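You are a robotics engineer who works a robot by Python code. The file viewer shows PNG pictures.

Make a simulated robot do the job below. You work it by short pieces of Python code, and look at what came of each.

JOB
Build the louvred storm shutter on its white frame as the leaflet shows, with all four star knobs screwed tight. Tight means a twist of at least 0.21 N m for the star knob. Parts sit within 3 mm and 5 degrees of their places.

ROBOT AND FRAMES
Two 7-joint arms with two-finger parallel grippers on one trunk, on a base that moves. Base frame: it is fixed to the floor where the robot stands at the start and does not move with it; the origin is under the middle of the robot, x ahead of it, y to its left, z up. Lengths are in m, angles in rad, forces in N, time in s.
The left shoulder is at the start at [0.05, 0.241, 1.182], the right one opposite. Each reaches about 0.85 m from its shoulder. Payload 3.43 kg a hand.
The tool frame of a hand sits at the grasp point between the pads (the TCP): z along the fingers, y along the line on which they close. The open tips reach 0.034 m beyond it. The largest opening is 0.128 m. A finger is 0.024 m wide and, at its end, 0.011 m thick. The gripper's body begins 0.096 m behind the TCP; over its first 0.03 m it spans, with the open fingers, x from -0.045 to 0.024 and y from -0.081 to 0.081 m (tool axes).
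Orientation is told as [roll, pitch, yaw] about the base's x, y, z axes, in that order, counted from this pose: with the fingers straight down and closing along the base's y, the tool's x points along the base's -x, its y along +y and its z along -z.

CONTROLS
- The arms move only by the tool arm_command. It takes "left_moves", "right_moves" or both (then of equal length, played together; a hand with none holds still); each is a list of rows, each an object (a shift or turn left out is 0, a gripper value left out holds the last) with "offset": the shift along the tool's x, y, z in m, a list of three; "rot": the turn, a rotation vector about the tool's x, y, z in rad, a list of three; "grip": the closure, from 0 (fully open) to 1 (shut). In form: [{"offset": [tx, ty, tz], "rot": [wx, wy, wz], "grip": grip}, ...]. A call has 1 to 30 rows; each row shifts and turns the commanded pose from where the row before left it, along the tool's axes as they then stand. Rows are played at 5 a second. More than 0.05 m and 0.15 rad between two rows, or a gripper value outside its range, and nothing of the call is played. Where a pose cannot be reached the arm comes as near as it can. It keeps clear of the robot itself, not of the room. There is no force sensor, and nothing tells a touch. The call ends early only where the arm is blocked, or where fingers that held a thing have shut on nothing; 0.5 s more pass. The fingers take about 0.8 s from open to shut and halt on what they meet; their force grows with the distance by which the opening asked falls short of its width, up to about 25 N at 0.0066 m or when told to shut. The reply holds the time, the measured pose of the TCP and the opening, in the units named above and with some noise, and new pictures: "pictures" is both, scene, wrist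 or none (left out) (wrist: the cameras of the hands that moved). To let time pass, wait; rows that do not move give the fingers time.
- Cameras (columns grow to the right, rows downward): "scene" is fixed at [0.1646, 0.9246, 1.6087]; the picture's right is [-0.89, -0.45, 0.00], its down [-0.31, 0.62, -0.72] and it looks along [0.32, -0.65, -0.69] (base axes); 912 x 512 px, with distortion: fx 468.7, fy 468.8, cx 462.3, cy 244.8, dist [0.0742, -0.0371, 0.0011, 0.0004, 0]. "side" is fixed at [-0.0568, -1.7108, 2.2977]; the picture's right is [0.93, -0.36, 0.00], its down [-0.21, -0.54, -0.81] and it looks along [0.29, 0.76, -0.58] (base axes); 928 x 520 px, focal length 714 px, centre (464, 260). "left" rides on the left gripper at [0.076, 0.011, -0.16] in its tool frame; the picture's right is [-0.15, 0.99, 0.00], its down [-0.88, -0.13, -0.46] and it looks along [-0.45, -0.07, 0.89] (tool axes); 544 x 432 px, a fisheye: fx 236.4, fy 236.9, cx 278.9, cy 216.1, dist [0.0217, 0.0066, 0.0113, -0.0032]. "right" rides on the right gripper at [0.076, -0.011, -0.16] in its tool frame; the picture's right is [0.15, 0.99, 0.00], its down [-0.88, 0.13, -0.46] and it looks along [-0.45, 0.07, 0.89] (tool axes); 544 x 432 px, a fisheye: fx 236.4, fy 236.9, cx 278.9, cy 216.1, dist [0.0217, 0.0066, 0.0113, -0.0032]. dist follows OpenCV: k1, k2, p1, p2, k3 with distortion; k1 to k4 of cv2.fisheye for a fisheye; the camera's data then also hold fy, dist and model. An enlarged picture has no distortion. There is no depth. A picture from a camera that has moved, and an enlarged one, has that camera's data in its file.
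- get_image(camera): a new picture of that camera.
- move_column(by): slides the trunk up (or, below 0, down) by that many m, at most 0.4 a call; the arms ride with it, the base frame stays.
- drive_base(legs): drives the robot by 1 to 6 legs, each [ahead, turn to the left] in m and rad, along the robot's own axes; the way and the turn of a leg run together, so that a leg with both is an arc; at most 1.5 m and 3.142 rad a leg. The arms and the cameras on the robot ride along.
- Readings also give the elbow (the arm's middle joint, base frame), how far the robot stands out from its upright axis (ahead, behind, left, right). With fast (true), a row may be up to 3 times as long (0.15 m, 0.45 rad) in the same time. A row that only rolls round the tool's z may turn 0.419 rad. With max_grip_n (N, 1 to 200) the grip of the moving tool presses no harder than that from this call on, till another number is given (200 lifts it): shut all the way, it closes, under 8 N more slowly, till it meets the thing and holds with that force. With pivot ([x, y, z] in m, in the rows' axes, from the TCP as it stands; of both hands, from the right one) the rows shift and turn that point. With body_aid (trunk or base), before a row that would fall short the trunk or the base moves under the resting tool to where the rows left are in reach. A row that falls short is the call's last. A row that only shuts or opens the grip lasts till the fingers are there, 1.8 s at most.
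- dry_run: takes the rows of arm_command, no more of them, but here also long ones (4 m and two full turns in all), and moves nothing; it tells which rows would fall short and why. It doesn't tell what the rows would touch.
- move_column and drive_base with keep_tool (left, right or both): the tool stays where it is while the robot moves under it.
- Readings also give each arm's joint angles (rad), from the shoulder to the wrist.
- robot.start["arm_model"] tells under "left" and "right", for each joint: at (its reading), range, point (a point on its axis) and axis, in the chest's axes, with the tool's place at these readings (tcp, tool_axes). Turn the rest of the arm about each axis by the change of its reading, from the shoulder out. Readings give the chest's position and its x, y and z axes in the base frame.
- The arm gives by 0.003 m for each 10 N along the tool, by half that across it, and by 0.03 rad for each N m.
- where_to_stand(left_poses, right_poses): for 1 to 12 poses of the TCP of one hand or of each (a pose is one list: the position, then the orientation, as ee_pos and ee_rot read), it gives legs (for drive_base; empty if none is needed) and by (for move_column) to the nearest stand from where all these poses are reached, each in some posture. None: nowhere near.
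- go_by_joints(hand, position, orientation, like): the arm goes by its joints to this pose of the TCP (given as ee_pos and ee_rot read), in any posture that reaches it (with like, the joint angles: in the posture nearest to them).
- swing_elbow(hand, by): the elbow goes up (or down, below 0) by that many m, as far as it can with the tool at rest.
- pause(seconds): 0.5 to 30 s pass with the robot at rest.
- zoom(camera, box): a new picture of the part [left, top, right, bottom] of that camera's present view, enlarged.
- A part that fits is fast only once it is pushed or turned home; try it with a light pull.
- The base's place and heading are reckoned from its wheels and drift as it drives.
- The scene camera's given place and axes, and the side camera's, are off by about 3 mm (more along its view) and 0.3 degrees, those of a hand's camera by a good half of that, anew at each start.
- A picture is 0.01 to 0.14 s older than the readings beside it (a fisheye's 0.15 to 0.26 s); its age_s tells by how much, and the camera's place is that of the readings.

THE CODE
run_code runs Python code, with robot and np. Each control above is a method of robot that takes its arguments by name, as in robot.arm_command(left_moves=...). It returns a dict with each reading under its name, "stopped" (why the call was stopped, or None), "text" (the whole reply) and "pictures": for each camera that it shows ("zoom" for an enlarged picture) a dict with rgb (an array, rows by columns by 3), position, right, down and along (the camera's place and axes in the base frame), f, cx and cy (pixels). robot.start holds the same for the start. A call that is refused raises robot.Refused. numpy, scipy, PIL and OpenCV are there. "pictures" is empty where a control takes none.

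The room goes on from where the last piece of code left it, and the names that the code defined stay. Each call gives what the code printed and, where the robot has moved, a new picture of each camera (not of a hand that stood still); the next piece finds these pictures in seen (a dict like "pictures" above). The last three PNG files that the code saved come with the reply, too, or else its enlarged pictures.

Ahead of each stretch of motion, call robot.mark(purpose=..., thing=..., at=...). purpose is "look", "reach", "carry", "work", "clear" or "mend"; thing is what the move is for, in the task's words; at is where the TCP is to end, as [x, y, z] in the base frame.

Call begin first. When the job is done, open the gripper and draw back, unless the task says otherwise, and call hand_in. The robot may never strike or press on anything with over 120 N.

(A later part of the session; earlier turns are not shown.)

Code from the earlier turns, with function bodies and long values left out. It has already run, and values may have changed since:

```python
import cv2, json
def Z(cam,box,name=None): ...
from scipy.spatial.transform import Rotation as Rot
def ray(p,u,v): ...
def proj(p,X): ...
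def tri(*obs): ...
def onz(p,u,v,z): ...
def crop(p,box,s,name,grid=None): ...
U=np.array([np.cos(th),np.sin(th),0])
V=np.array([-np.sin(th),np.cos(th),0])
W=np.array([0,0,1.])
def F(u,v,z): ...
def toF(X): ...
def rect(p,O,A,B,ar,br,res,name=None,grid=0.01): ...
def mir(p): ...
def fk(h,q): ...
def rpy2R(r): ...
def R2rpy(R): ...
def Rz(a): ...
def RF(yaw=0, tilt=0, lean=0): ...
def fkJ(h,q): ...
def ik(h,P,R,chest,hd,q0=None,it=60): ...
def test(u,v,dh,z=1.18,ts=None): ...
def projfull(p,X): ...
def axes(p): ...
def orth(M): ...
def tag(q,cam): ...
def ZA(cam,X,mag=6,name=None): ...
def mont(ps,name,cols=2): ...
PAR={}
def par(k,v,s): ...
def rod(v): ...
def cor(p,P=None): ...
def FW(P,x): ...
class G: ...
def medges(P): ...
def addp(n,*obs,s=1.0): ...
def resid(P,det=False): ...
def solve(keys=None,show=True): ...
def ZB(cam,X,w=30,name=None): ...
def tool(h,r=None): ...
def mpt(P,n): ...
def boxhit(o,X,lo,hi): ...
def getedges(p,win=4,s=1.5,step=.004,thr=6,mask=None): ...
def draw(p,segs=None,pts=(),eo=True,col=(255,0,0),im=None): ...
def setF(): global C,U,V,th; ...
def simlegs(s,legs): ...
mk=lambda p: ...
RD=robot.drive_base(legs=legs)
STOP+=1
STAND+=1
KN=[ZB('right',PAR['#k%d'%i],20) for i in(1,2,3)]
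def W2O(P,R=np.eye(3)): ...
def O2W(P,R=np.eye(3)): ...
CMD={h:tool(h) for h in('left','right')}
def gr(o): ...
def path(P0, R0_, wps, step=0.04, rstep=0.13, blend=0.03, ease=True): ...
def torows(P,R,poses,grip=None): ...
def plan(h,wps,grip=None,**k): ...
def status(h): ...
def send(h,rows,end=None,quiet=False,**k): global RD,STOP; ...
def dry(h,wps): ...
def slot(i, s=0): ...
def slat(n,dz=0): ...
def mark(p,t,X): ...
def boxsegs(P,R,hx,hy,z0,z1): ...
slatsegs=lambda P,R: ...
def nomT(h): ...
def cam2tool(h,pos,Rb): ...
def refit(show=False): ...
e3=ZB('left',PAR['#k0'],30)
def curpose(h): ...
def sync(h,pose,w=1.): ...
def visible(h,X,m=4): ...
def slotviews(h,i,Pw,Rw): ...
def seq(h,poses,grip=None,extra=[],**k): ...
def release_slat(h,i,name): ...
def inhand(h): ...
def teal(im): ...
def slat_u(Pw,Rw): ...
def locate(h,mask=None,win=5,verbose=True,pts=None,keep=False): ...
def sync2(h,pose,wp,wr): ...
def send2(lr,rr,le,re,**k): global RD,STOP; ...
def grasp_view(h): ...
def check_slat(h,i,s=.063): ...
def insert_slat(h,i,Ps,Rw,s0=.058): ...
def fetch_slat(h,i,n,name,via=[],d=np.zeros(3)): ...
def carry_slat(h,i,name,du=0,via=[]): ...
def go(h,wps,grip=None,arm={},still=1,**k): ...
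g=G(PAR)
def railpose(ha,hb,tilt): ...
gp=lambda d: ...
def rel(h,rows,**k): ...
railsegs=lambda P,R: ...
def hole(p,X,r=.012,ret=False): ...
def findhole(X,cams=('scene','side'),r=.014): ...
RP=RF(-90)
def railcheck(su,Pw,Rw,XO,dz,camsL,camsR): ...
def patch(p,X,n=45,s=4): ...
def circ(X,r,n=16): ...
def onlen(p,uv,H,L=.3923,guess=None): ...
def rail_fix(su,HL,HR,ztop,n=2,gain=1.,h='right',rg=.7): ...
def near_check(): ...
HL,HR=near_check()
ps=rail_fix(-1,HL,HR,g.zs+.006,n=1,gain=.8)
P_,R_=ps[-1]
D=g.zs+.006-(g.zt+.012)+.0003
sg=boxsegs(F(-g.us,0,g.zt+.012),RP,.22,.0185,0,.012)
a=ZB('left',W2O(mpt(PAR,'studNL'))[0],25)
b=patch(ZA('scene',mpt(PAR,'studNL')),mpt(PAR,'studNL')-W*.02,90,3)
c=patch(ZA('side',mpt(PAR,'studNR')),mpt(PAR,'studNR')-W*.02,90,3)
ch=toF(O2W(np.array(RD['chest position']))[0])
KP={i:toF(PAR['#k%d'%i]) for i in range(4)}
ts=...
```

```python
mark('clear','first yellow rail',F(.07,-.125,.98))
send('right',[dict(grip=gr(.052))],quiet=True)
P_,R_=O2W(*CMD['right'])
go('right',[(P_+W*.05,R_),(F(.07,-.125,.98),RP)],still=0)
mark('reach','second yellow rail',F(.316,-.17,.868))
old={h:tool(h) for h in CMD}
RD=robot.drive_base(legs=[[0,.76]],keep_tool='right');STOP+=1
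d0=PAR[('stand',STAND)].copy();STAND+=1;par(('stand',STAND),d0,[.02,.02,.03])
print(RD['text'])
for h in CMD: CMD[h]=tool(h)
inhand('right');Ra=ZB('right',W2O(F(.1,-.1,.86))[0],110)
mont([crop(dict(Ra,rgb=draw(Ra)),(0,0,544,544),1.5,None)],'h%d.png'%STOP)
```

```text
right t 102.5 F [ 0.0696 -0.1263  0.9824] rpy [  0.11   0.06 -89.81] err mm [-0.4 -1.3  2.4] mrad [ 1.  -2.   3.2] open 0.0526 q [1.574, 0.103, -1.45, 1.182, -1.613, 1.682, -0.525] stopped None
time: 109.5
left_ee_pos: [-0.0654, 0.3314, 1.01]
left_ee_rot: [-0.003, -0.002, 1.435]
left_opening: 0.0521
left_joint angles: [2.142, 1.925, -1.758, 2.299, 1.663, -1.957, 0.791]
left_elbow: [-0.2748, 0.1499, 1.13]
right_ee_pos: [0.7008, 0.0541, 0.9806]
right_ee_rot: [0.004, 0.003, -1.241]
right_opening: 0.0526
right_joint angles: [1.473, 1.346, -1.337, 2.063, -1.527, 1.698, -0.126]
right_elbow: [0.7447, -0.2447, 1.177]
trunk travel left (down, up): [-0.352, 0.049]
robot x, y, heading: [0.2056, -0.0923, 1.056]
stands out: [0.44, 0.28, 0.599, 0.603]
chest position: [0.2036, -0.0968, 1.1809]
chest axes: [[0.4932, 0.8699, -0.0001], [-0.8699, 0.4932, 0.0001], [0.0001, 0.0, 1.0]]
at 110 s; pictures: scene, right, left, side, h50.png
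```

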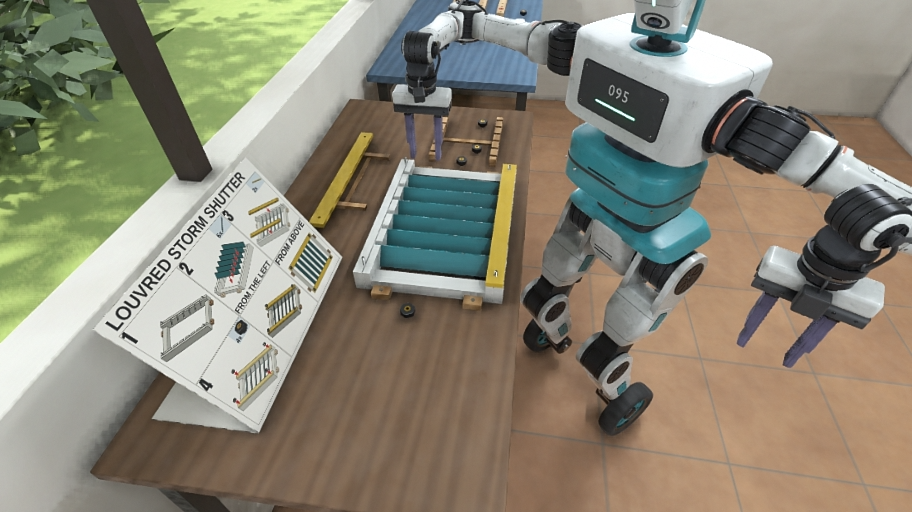

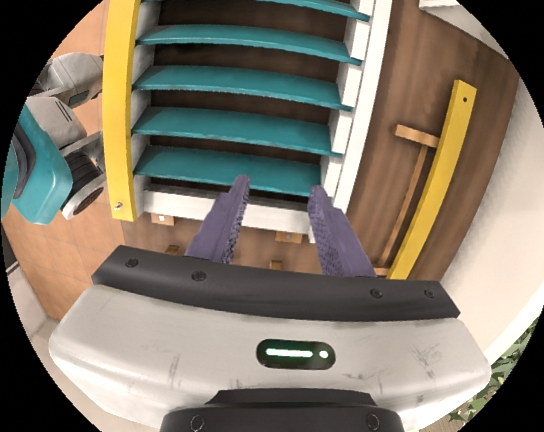

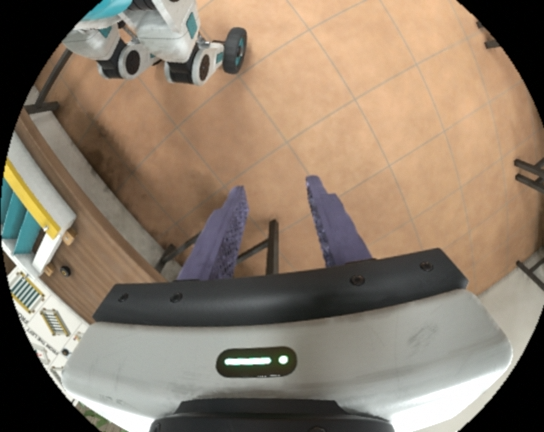

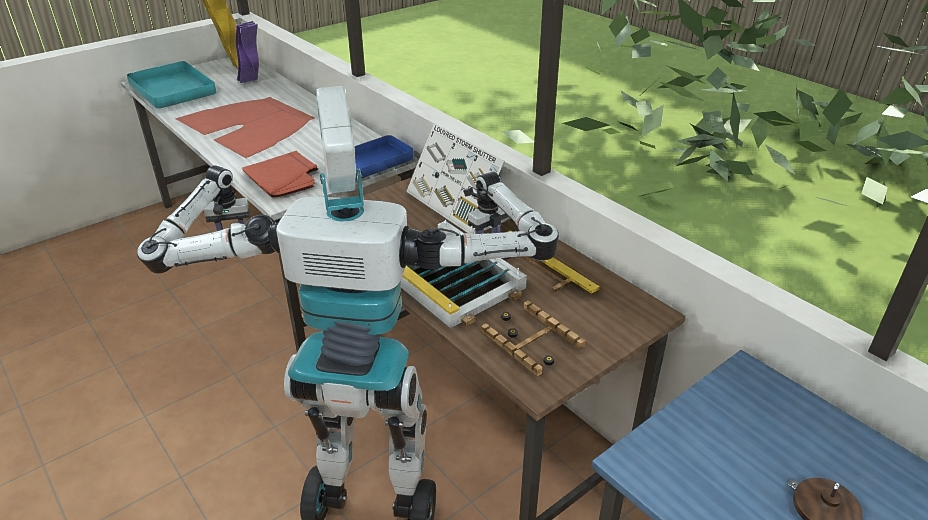

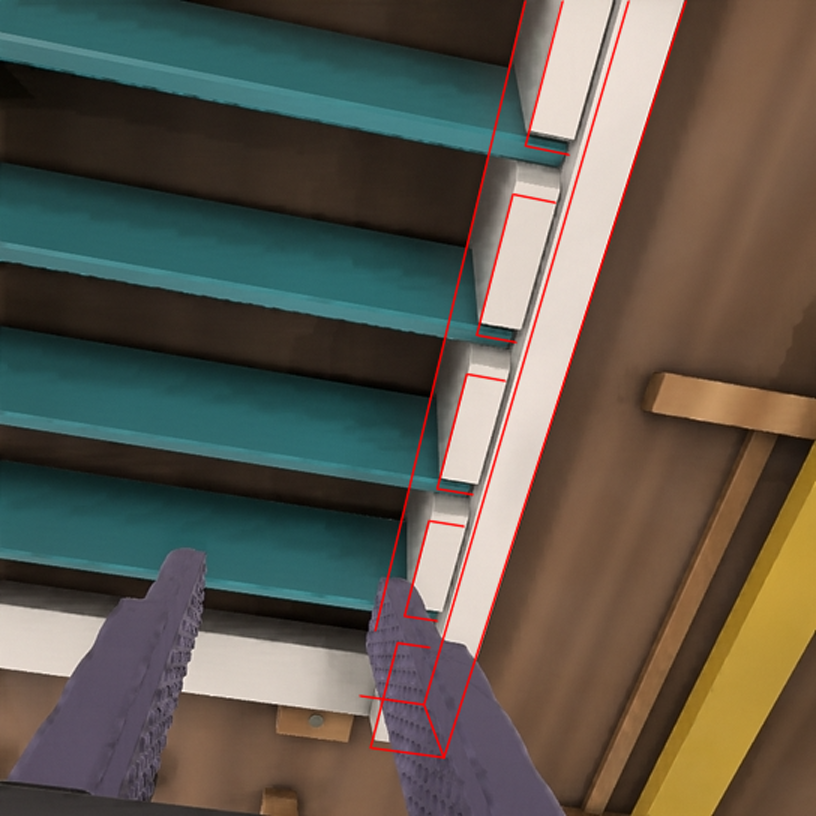

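```python
names=['#h2','studNR','#scNR','ciFR']
qs=[ZB('right',W2O(mpt(PAR,n))[0],22) for n in names]
mont([draw(q,[],[mpt(PAR,n)]) for q,n in zip(qs,names)],'h%d.png'%STOP,2)
print(hole(qs[0],PAR['#h2']))
```

```text
None
at 110 s; pictures: h50.png
```

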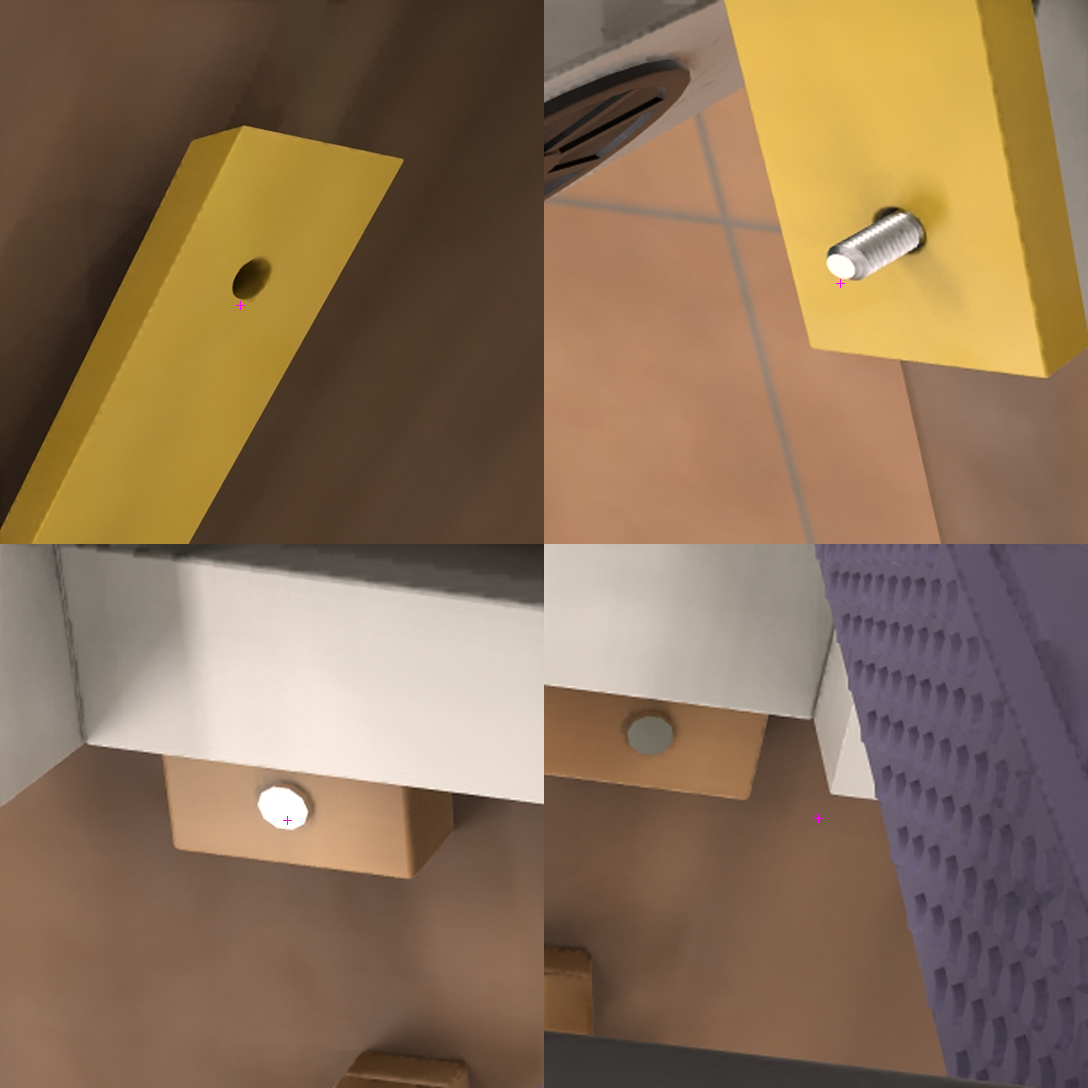

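```python
for q,n,uv in zip(qs,names,[(252,278),(297,266),(283,263.5),(287,250)]): addp(n,(q,*uv),s=2)
solve([('stand',STAND),('right',STOP)]);print([(r*2).round(1) for r in resid(PAR,True)[-4:]])
Pr,Rr=railpose(PAR['#h2'],PAR['#h2b'],0);XO=0.
gp=lambda d:Pr+Rr@[XO,0,d-.034]
sync2('right',curpose('right'),.6,.5)
r=dry('right',[(gp(-.06),Rr),(gp(.009),Rr),(gp(-.085),Rr),(F(.2,-.11,.96),RP),(F(g.us,0,.96),RP),(F(g.us,0,.905),RP)])
assert 'every row' in r['text']
go('right',[(gp(-.07),Rr),(gp(-.012),Rr)],step=.035)
Pw,Rw=inhand('right');print('rail in tool',Rw.T@(Pr-Pw),Rot.from_matrix(Rw.T@Rr).as_rotvec()*1000)
a=ZB('right',W2O(Pw+Rw@[0,0,.04])[0],55);c=ZA('scene',gp(.02));d=ZA('side',gp(.02))
sg=railsegs(Pr,Rr)+boxsegs(Pw,Rw,.012,.0273,.0339,.034)
mont([draw(a,sg),draw(patch(c,gp(.025),90,3),sg),draw(patch(d,gp(.025),90,3),sg)],'h%d.png'%STOP,3)
```

```text
('stand', 2) [-0.6 -2.7 -5. ] +- [1.5 1.4 2.3]
('right', 50) [-0.   0.  -0.   0.6  1.4  0.7] +- [1.3 1.2 0.6 1.8 1.6 1.9]
rms 0.33316199417277925
[array([ 0.1, -0.7]), array([-0.8,  0.7]), array([ 6.8, -3.2]), array([-1.3,  2. ])]
every row is in reach
right t 112.2 F [ 0.3164 -0.1705  0.8887] rpy [  0.06   0.11 -90.14] err mm [ 0.6 -0.5 -1.5] mrad [ 2.3 -1.  -1.8] open 0.0526 q [1.358, 0.96, -1.349, 0.794, -1.688, 1.517, -1.014] stopped None
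rail in tool [-0.0006 -0.0011  0.0466] [ 1.5725  1.3597 -0.9917]
at 112 s; pictures: scene, right, side, h51.png
```

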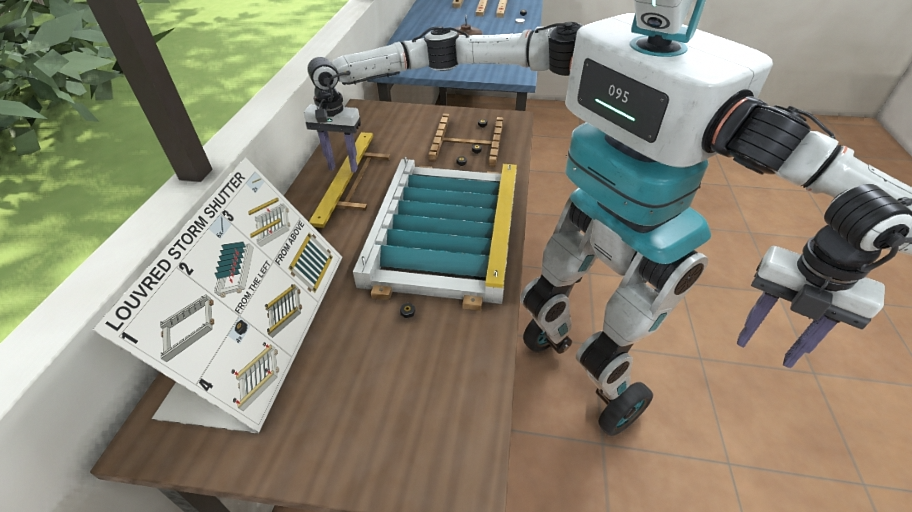

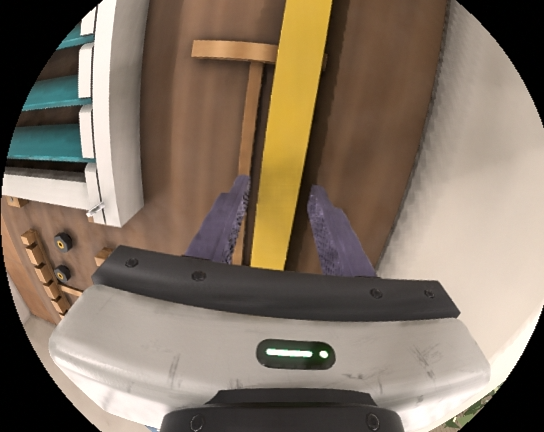

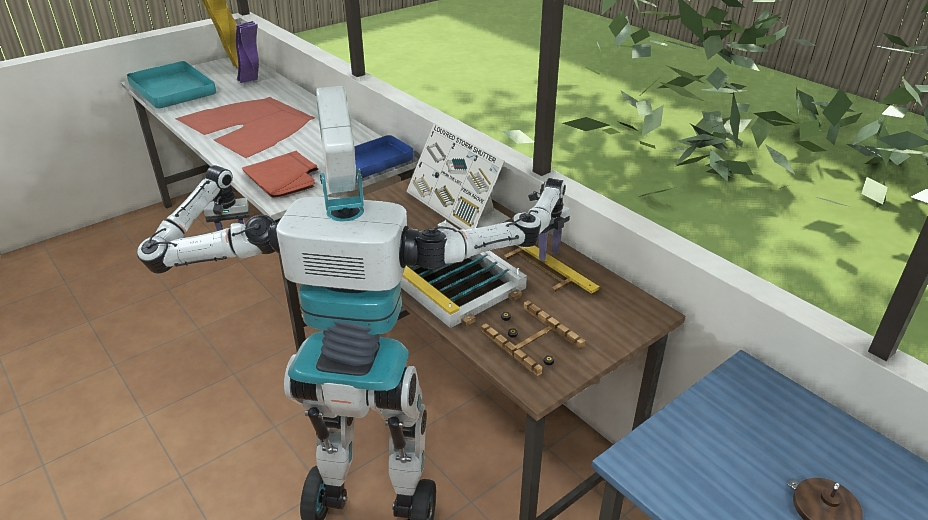

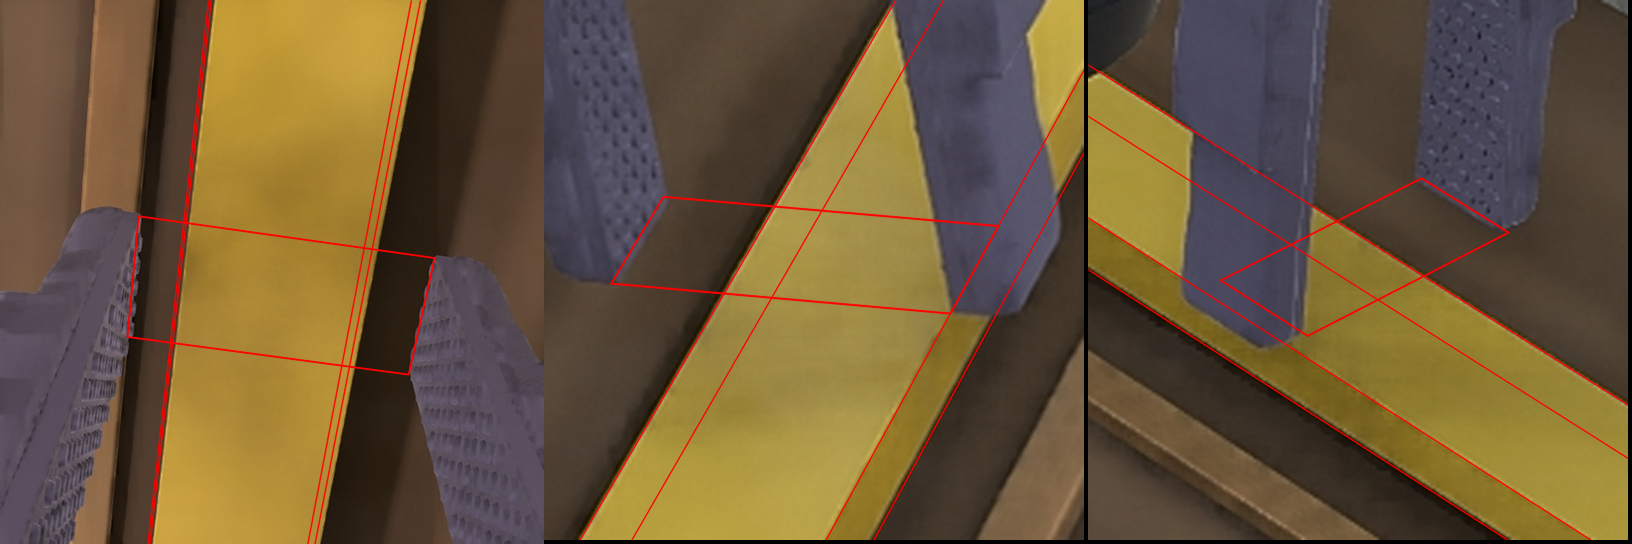

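```python
sync2('right',(Pw,Rw),.9,.5)
seq('right',[(gp(d),Rr) for d in(-.004,.003,.007,.0085)],extra=[dict(grip=1.)])
mark('carry','second yellow rail',F(g.us,0,g.zt+.037))
zh=g.zs+.006+.012+.0255
go('right',[(gp(-.088),Rr),(F(.2,-.115,zh+.025),RP),(F(g.us,-.001,zh+.022),RP),(F(g.us,-.001,zh),RP)],step=.028,rstep=.08,blend=.025)
Pw,Rw=inhand('right')
HL,HR=railcheck(1,Pw,Rw,XO,.0255,('scene','side'),('scene','side'))
```

```text
right t 114.4 F [ 0.3143 -0.172   0.8697] rpy [  0.06   0.17 -90.08] err mm [-1.4 -1.9 -0. ] mrad [ 3.3 -1.  -0.8] open 0.0363 q [1.316, 0.956, -1.351, 0.785, -1.681, 1.475, -1.018] stopped None
right t 117.7 F [ 0.142  -0.0039  0.9402] rpy [ -0.29  -0.11 -90.02] err mm [-1.4 -2.9  1.1] mrad [-2.   5.  -0.4] open 0.0363 q [1.422, 0.895, -1.37, 1.513, -1.663, 1.651, -0.23] stopped None
hole [0.1418 0.1942 0.9136] [0.0707 0.0707] pred [0.1416 0.1918 0.9142] [True, True]
hole [ 0.1416 -0.1984  0.9146] one view pred [ 0.1415 -0.2002  0.9146] [False, True]
in tool [0.1984 0.0003 0.0261] [-0.1942  0.0001  0.0255] len 0.392651686641615
hole - stud top, mm [-1.5948 -1.943  18.0177] [-1.8544 -2.3003 19.0698]
at 118 s; pictures: scene, right, side, h53.png
```

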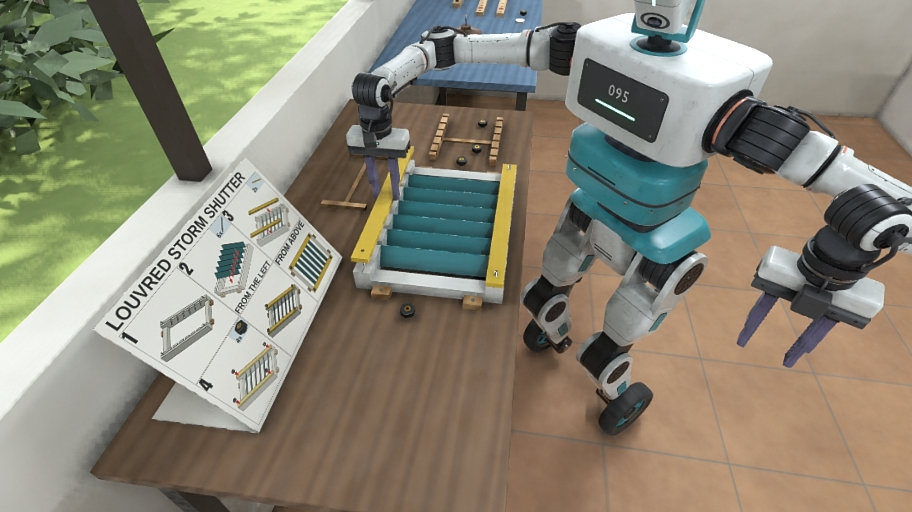

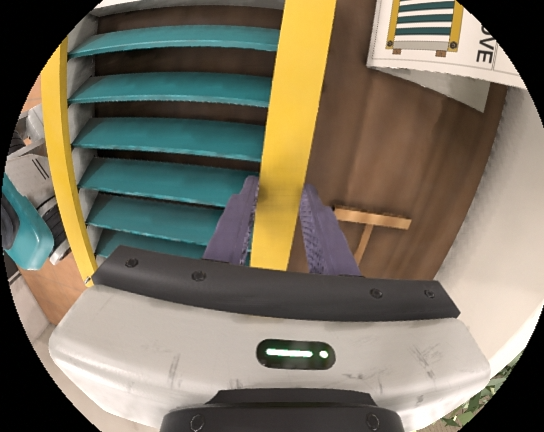

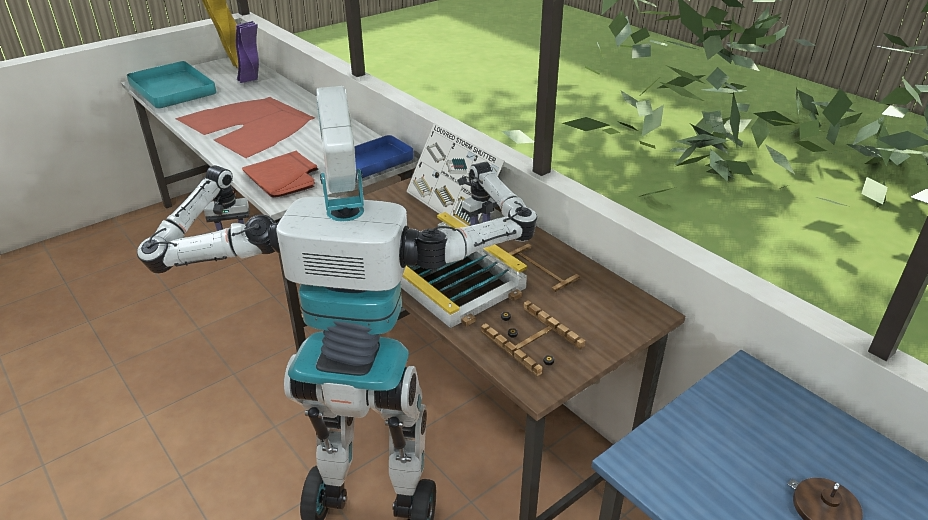

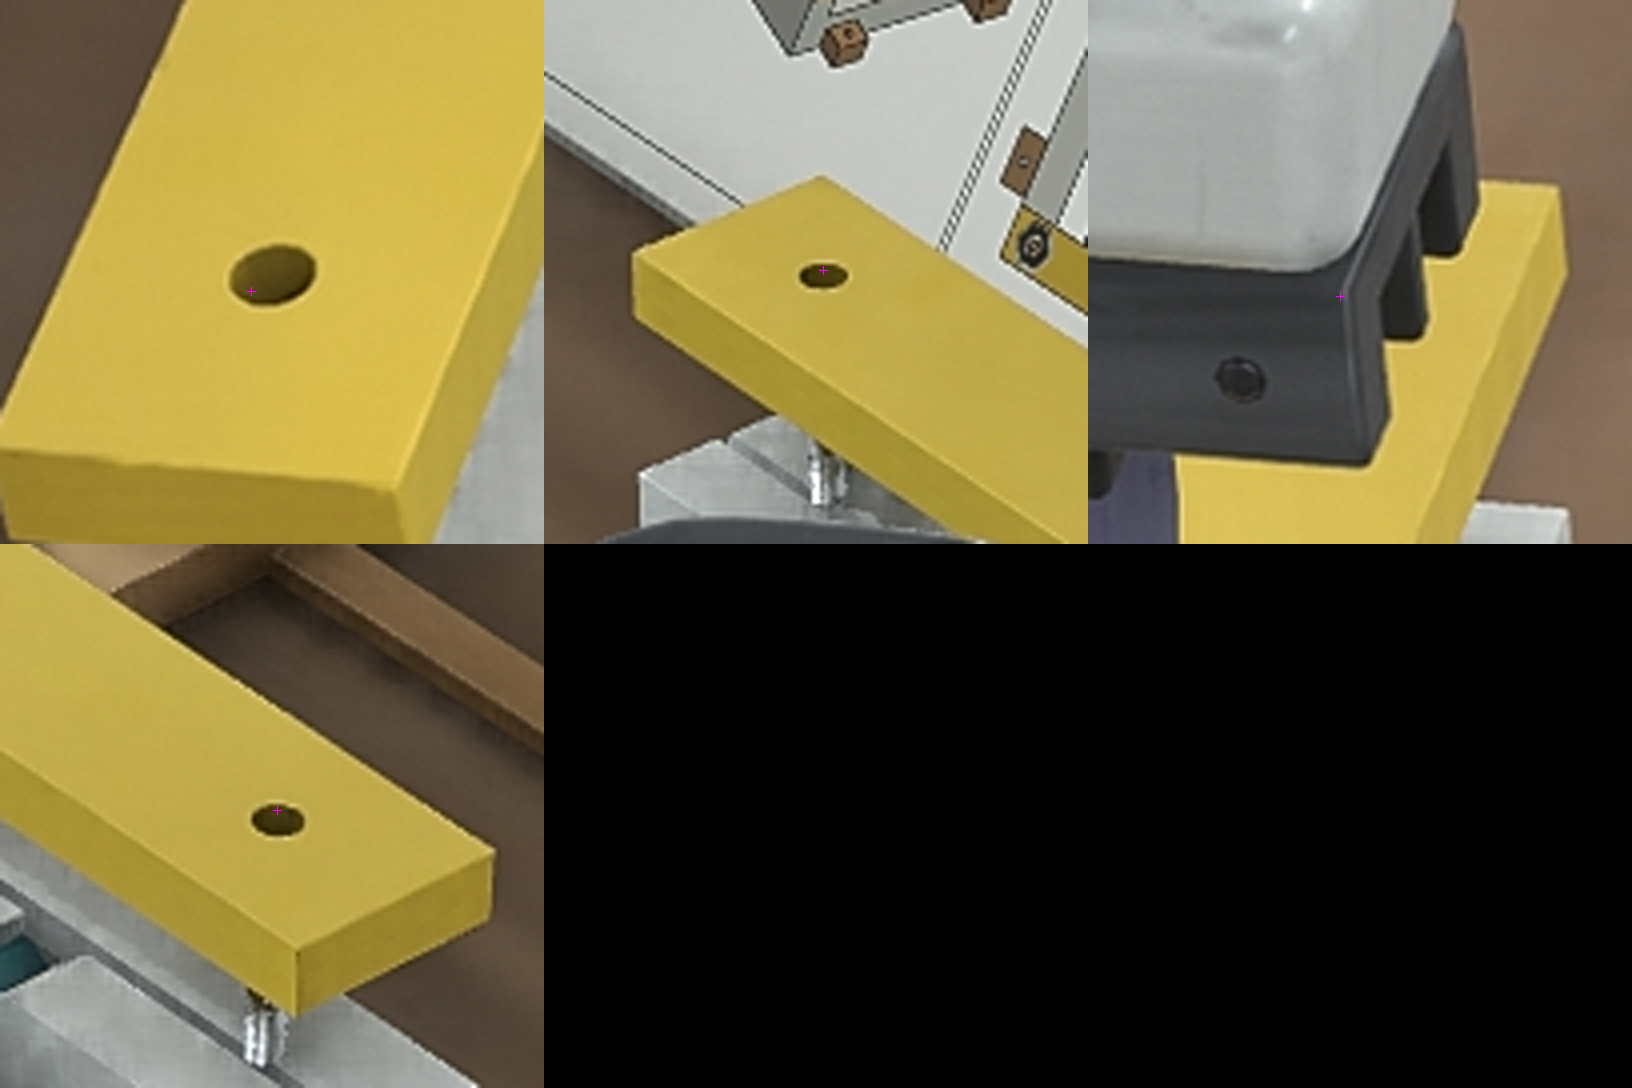

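```python
def far_check():
    Pw,Rw=inhand('right');HL,i2=findhole(Pw+Rw@[.198,0,.026]);X=Pw+Rw@[-.194,0,.0255];p=ZA('side',X);HR=onlen(p,hole(p,X),HL,guess=X)
    print('hole - stud top, mm',(toF(HL)-toF(mpt(PAR,'studFL')))*1000,(toF(HR)-toF(mpt(PAR,'studFR')))*1000)
    mont(i2+[patch(p,HR,68,4)],'h%d.png'%STOP,3);return HL,HR
HL,HR=far_check()
seq('right',rail_fix(1,HL,HR,g.zs+.0142,n=3,gain=.85),extra=[dict()])
HL,HR=far_check()
```

```text
hole [0.1419 0.1942 0.9136] [0.0559 0.0559] pred [0.1416 0.1938 0.9137] [True, True]
hole - stud top, mm [-1.5813 -1.9439 18.0243] [-1.3109 -1.9503 18.7279]
fix [ 1.36  1.62 -4.17] [ 1.3  0.  -0.5]
right t 118.6 F [ 0.1441 -0.0016  0.9345] rpy [ -0.29   0.   -90.02] err mm [-0.7 -2.2 -0.4] mrad [-1.3  5.   0.1] open 0.0363 q [1.414, 0.887, -1.374, 1.499, -1.669, 1.639, -0.236] stopped None
hole [0.1436 0.1965 0.9079] [0.1124 0.1124] pred [0.1453 0.1968 0.9087] [True, True]
hole - stud top, mm [ 0.2009  0.3622 12.3438] [ 0.7225  0.3555 12.3939]
at 119 s; pictures: scene, right, side, h53.png, h54.png
```

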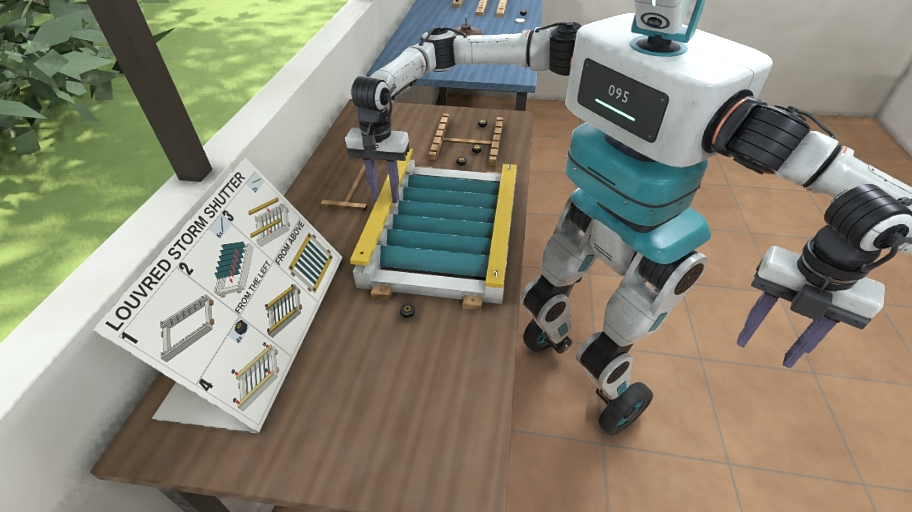

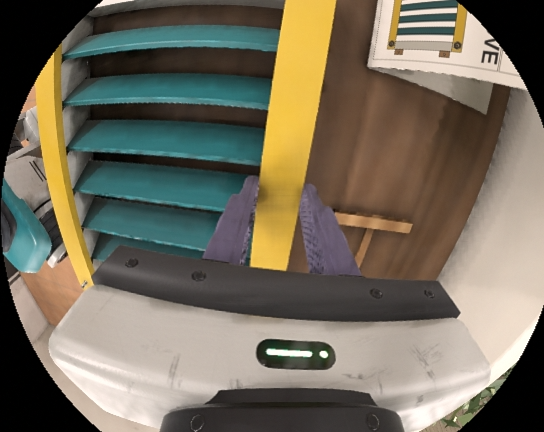

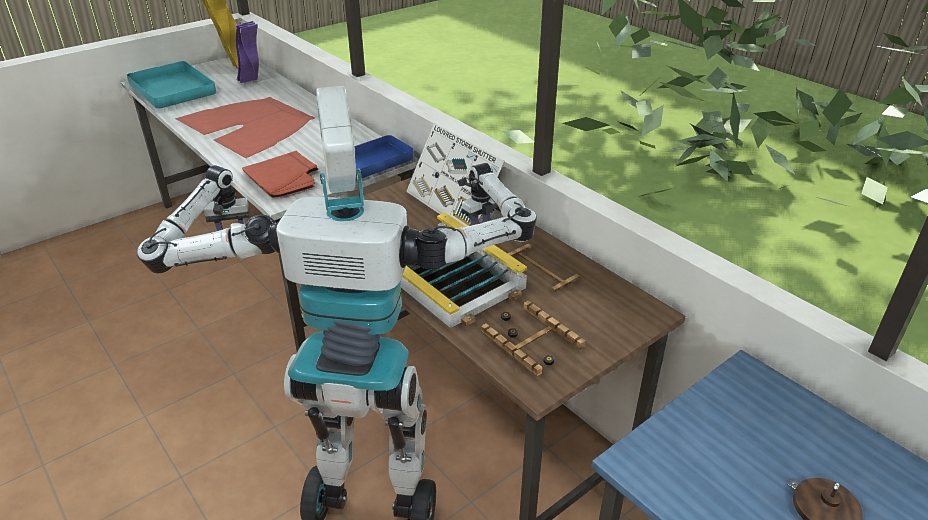

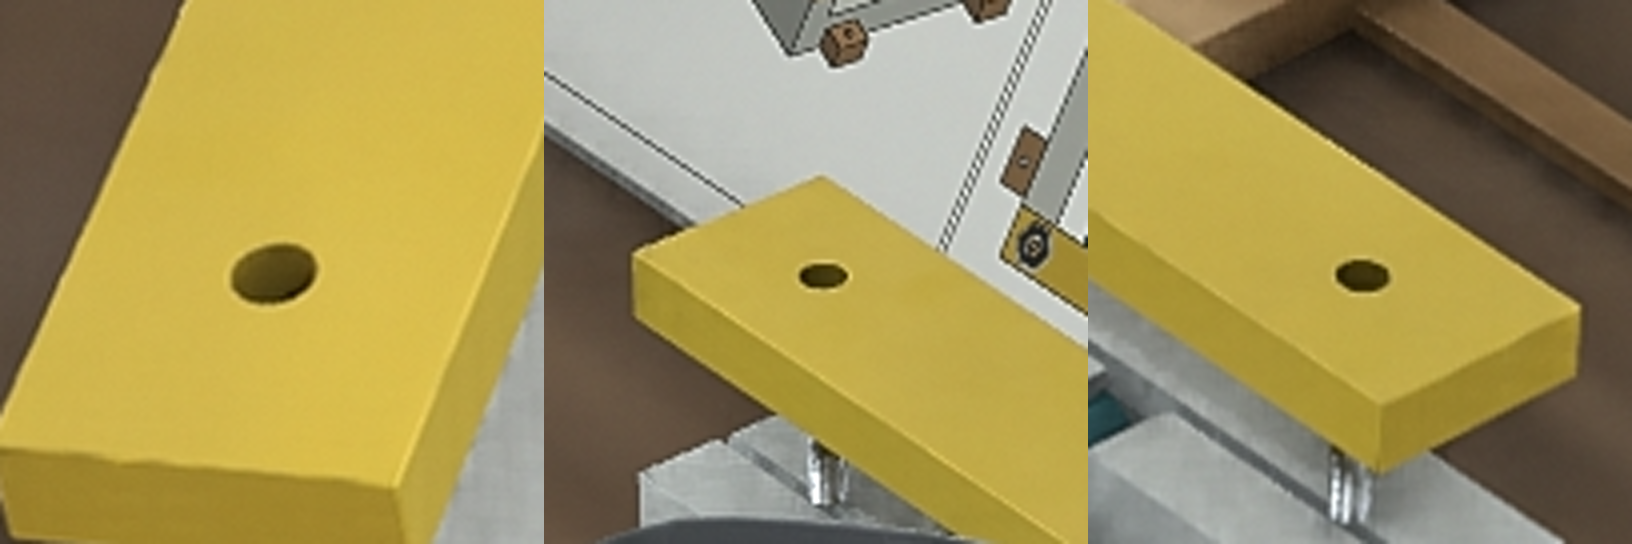

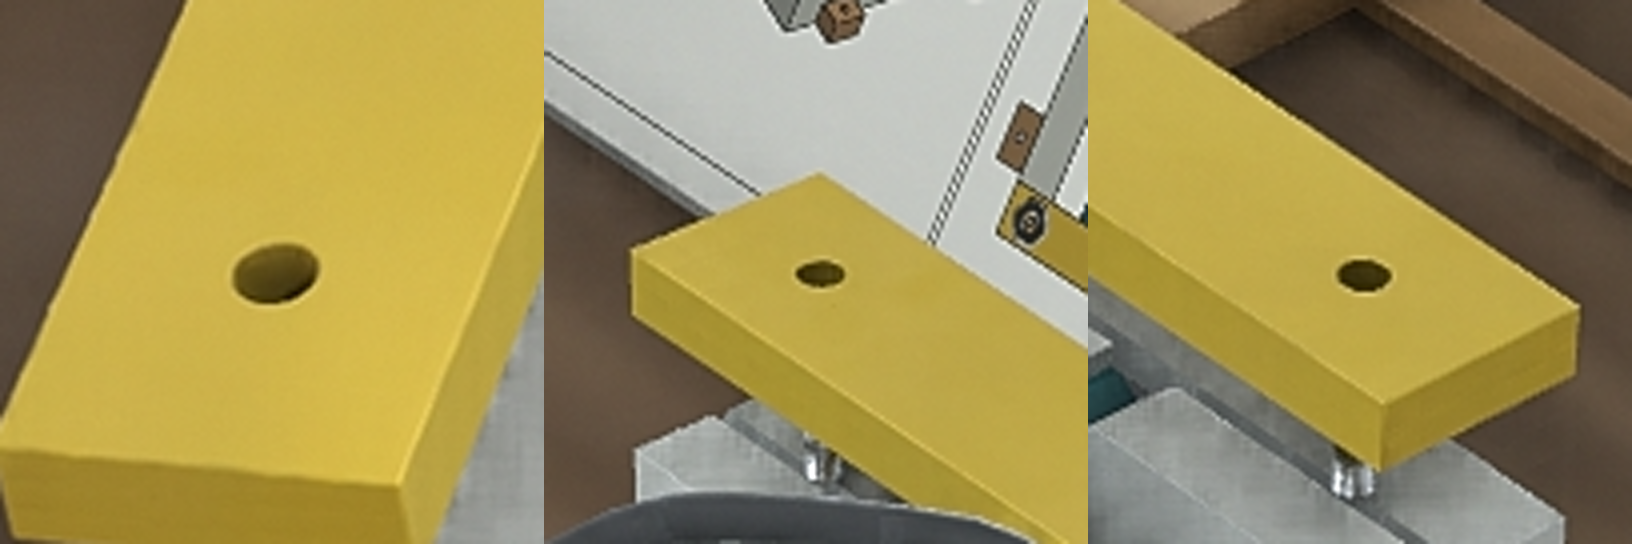

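```python
ps=rail_fix(1,HL,HR,g.zs+.0113,n=1,gain=.6);P_,R_=ps[-1]
seq('right',ps+[(P_-W*z,R_) for z in(.0015,.003,.0045)])
HL,HR=far_check()
assert max(HL[2],HR[2])-g.zs<.009
ps=rail_fix(1,HL,HR,g.zs+.004,n=1,gain=.7);P_,R_=ps[-1];D=g.zs+.004-(g.zt+.012)+.0003
seq('right',ps+[(P_-W*D*t,R_) for t in(.25,.5,.75,.92,1)],extra=[dict()])
sg=boxsegs(F(g.us,0,g.zt+.012),RP,.22,.0185,0,.012)
mont([draw(patch(ZA(c,mpt(PAR,n)),mpt(PAR,n)-W*.02,90,3),sg) for c,n in(('scene','studFL'),('side','studFR'),('side','studNR'))],'h%d.png'%STOP,3)
```

```text
fix [-0.19 -0.22 -1.07] [ 0.1  0.  -0.9]
right t 119.8 F [ 0.1454 -0.0025  0.9291] rpy [ -0.29   0.   -90.02] err mm [ 0.8 -2.9 -0.2] mrad [-1.4  5.   1. ] open 0.0363 q [1.407, 0.885, -1.375, 1.494, -1.674, 1.628, -0.239] stopped None
hole [0.1443 0.1968 0.9035] [0.0423 0.0423] pred [0.1444 0.1966 0.9051] [True, True]
hole - stud top, mm [0.8722 0.6649 7.9555] [1.2349 0.658  8.2472]
fix [-0.63 -0.48 -4.1 ] [ 0.5  0.  -0.6]
right t 121.3 F [ 0.1446 -0.0002  0.9103] rpy [ -0.23   0.   -90.02] err mm [ 0.6 -0.1  0.7] mrad [-1.9  4.   1.6] open 0.0363 q [1.372, 0.881, -1.388, 1.491, -1.695, 1.588, -0.239] stopped None
at 121 s; pictures: scene, right, side, h55.png, h56.png
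```

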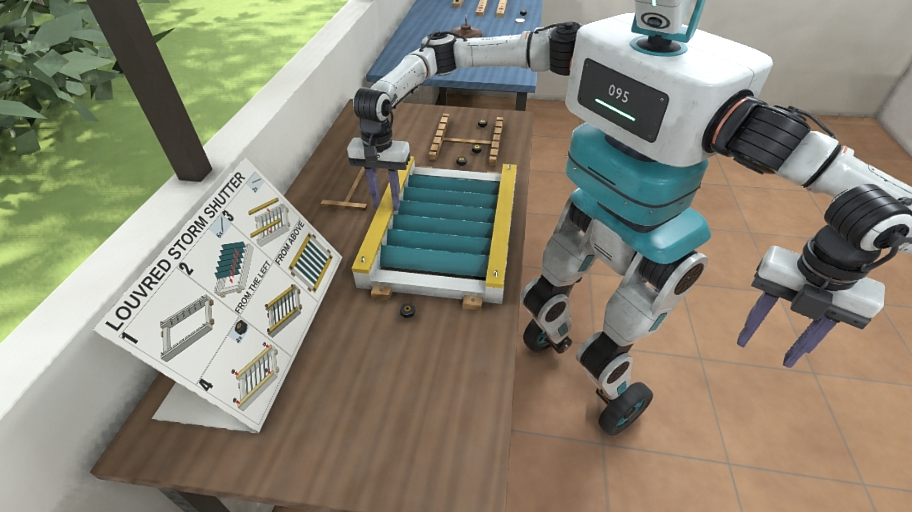

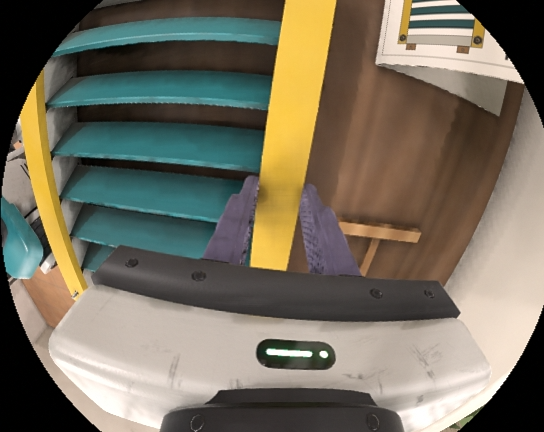

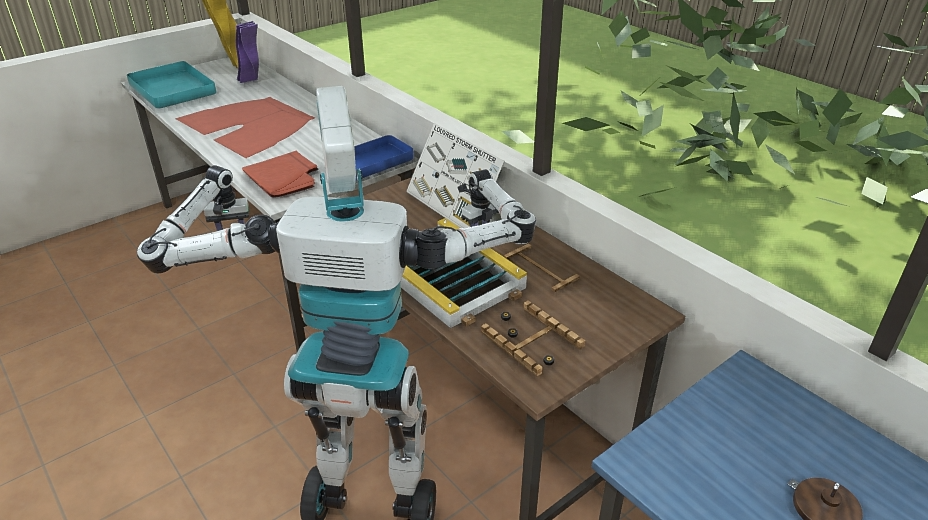

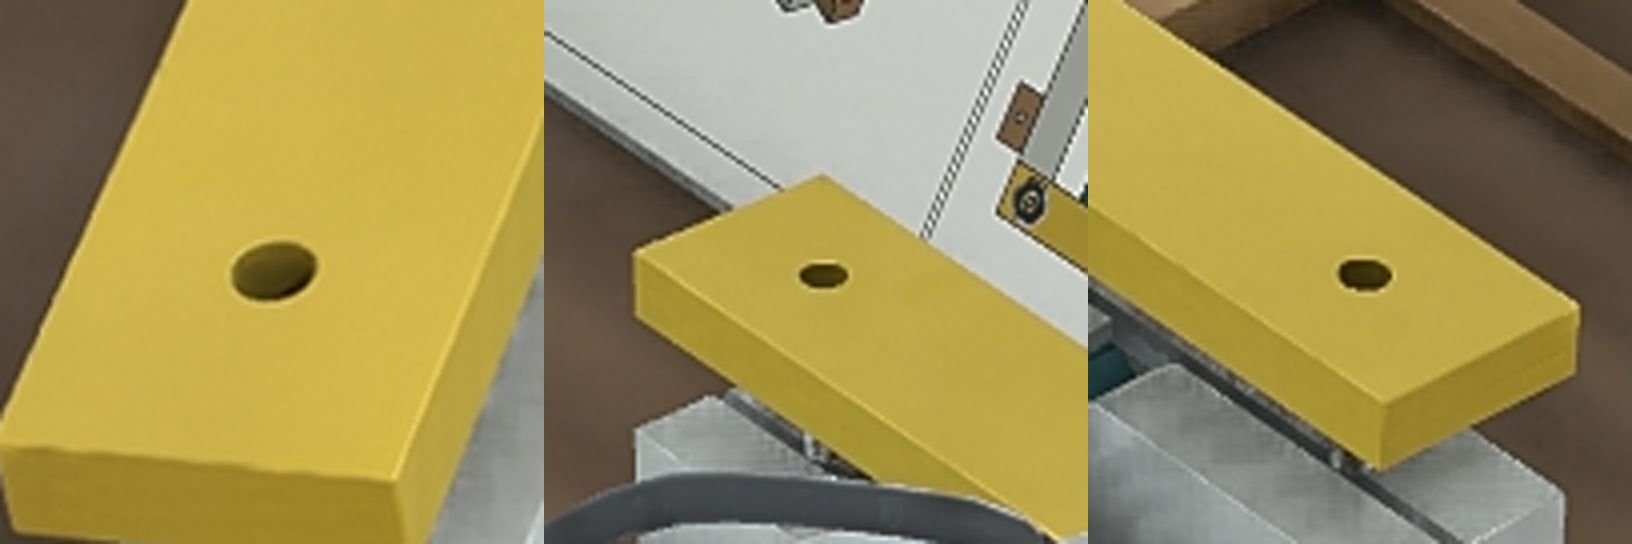

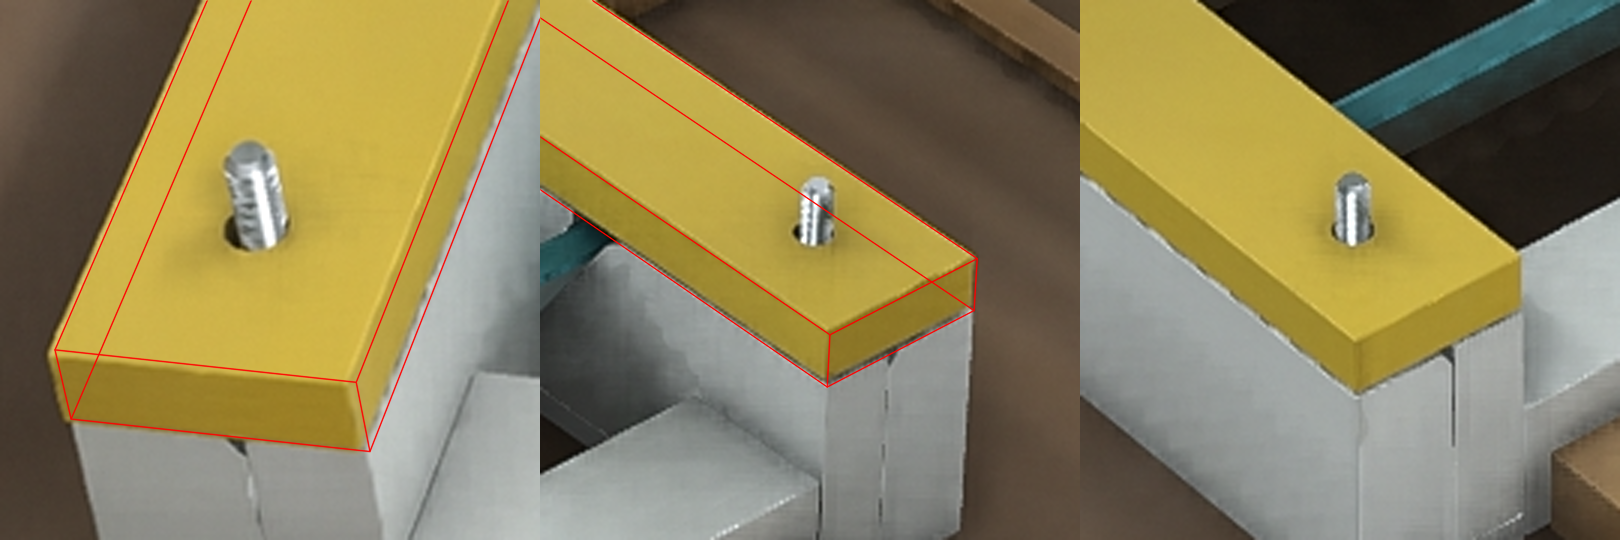

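```python
ims=[rect(cor(p),PAR['#k%d'%i],U,V,(-.025,.025),(-.025,.025),.000125,grid=.005) for i,p in((0,e3),(1,KN[0]),(2,KN[1]),(3,KN[2]))]
sc=[patch(ZA(c,PAR['#k%d'%i]),PAR['#k%d'%i]-W*.008,n,200/n) for c,i,n in(('scene',0,66),('scene',1,50),('scene',3,50),('side',1,50))]
l0=ZB('left',W2O(PAR['#k0'])[0],14)
mont(ims+sc[:3]+[cv2.resize(l0['rgb'],(400,400))],'h%d.png'%STOP,4)
```

```text
at 121 s; pictures: h56.png
```

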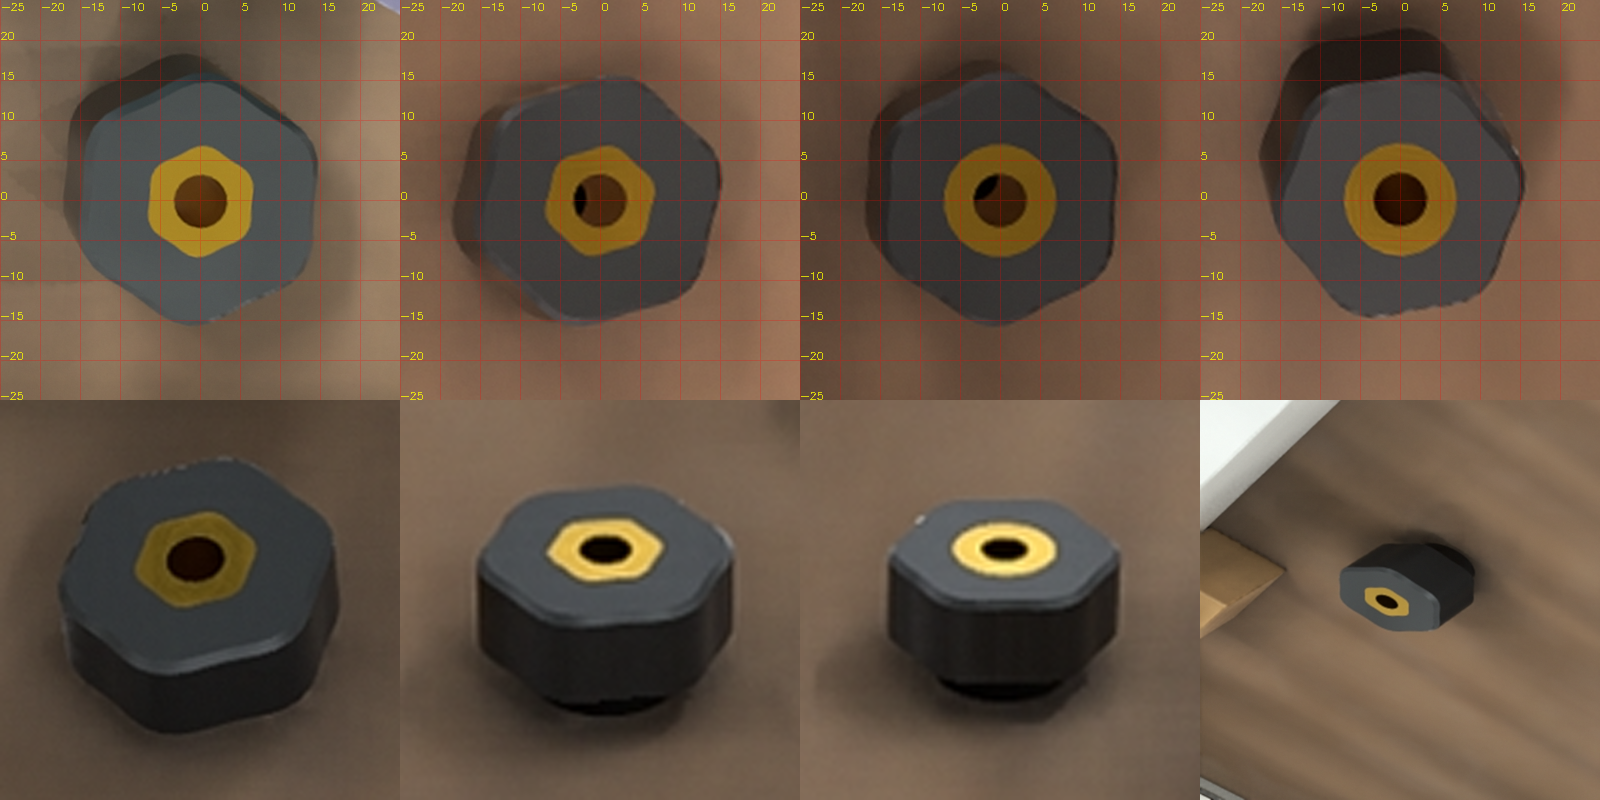

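```python
KY={0:27,1:19,2:29,3:11};KZ=.0215
knob=lambda i,dz=0:PAR['#k%d'%i]+W*(KZ+dz)
KH=.0177
stud=lambda n,dz=0:mpt(PAR,'stud'+n)+U*(.00015 if n[0]=='F' else -.00015)+W*(KH+KZ+dz)
print([PAR['#k%d'%i][2]-g.z0 for i in range(4)])
P_,R_=O2W(*CMD['right'])
dry('right',[(P_+W*.05,R_),(knob(1,.1),RF(19)),(knob(1),RF(19)),(knob(1,.1),RF(19)),(F(.02,0,.965),RF(60)),(stud('NL',.03),RF(90)),(stud('NL'),RF(90)),(stud('NL'),RF(-10)),(stud('NL'),RF(-110)),(stud('NL'),RF(-210))]);
```

```text
[np.float64(0.017919397323844732), np.float64(0.017720557593350117), np.float64(0.01760575405334286), np.float64(0.01766083208592173)]
every row is in reach
at 121 s; pictures: scene, side
```

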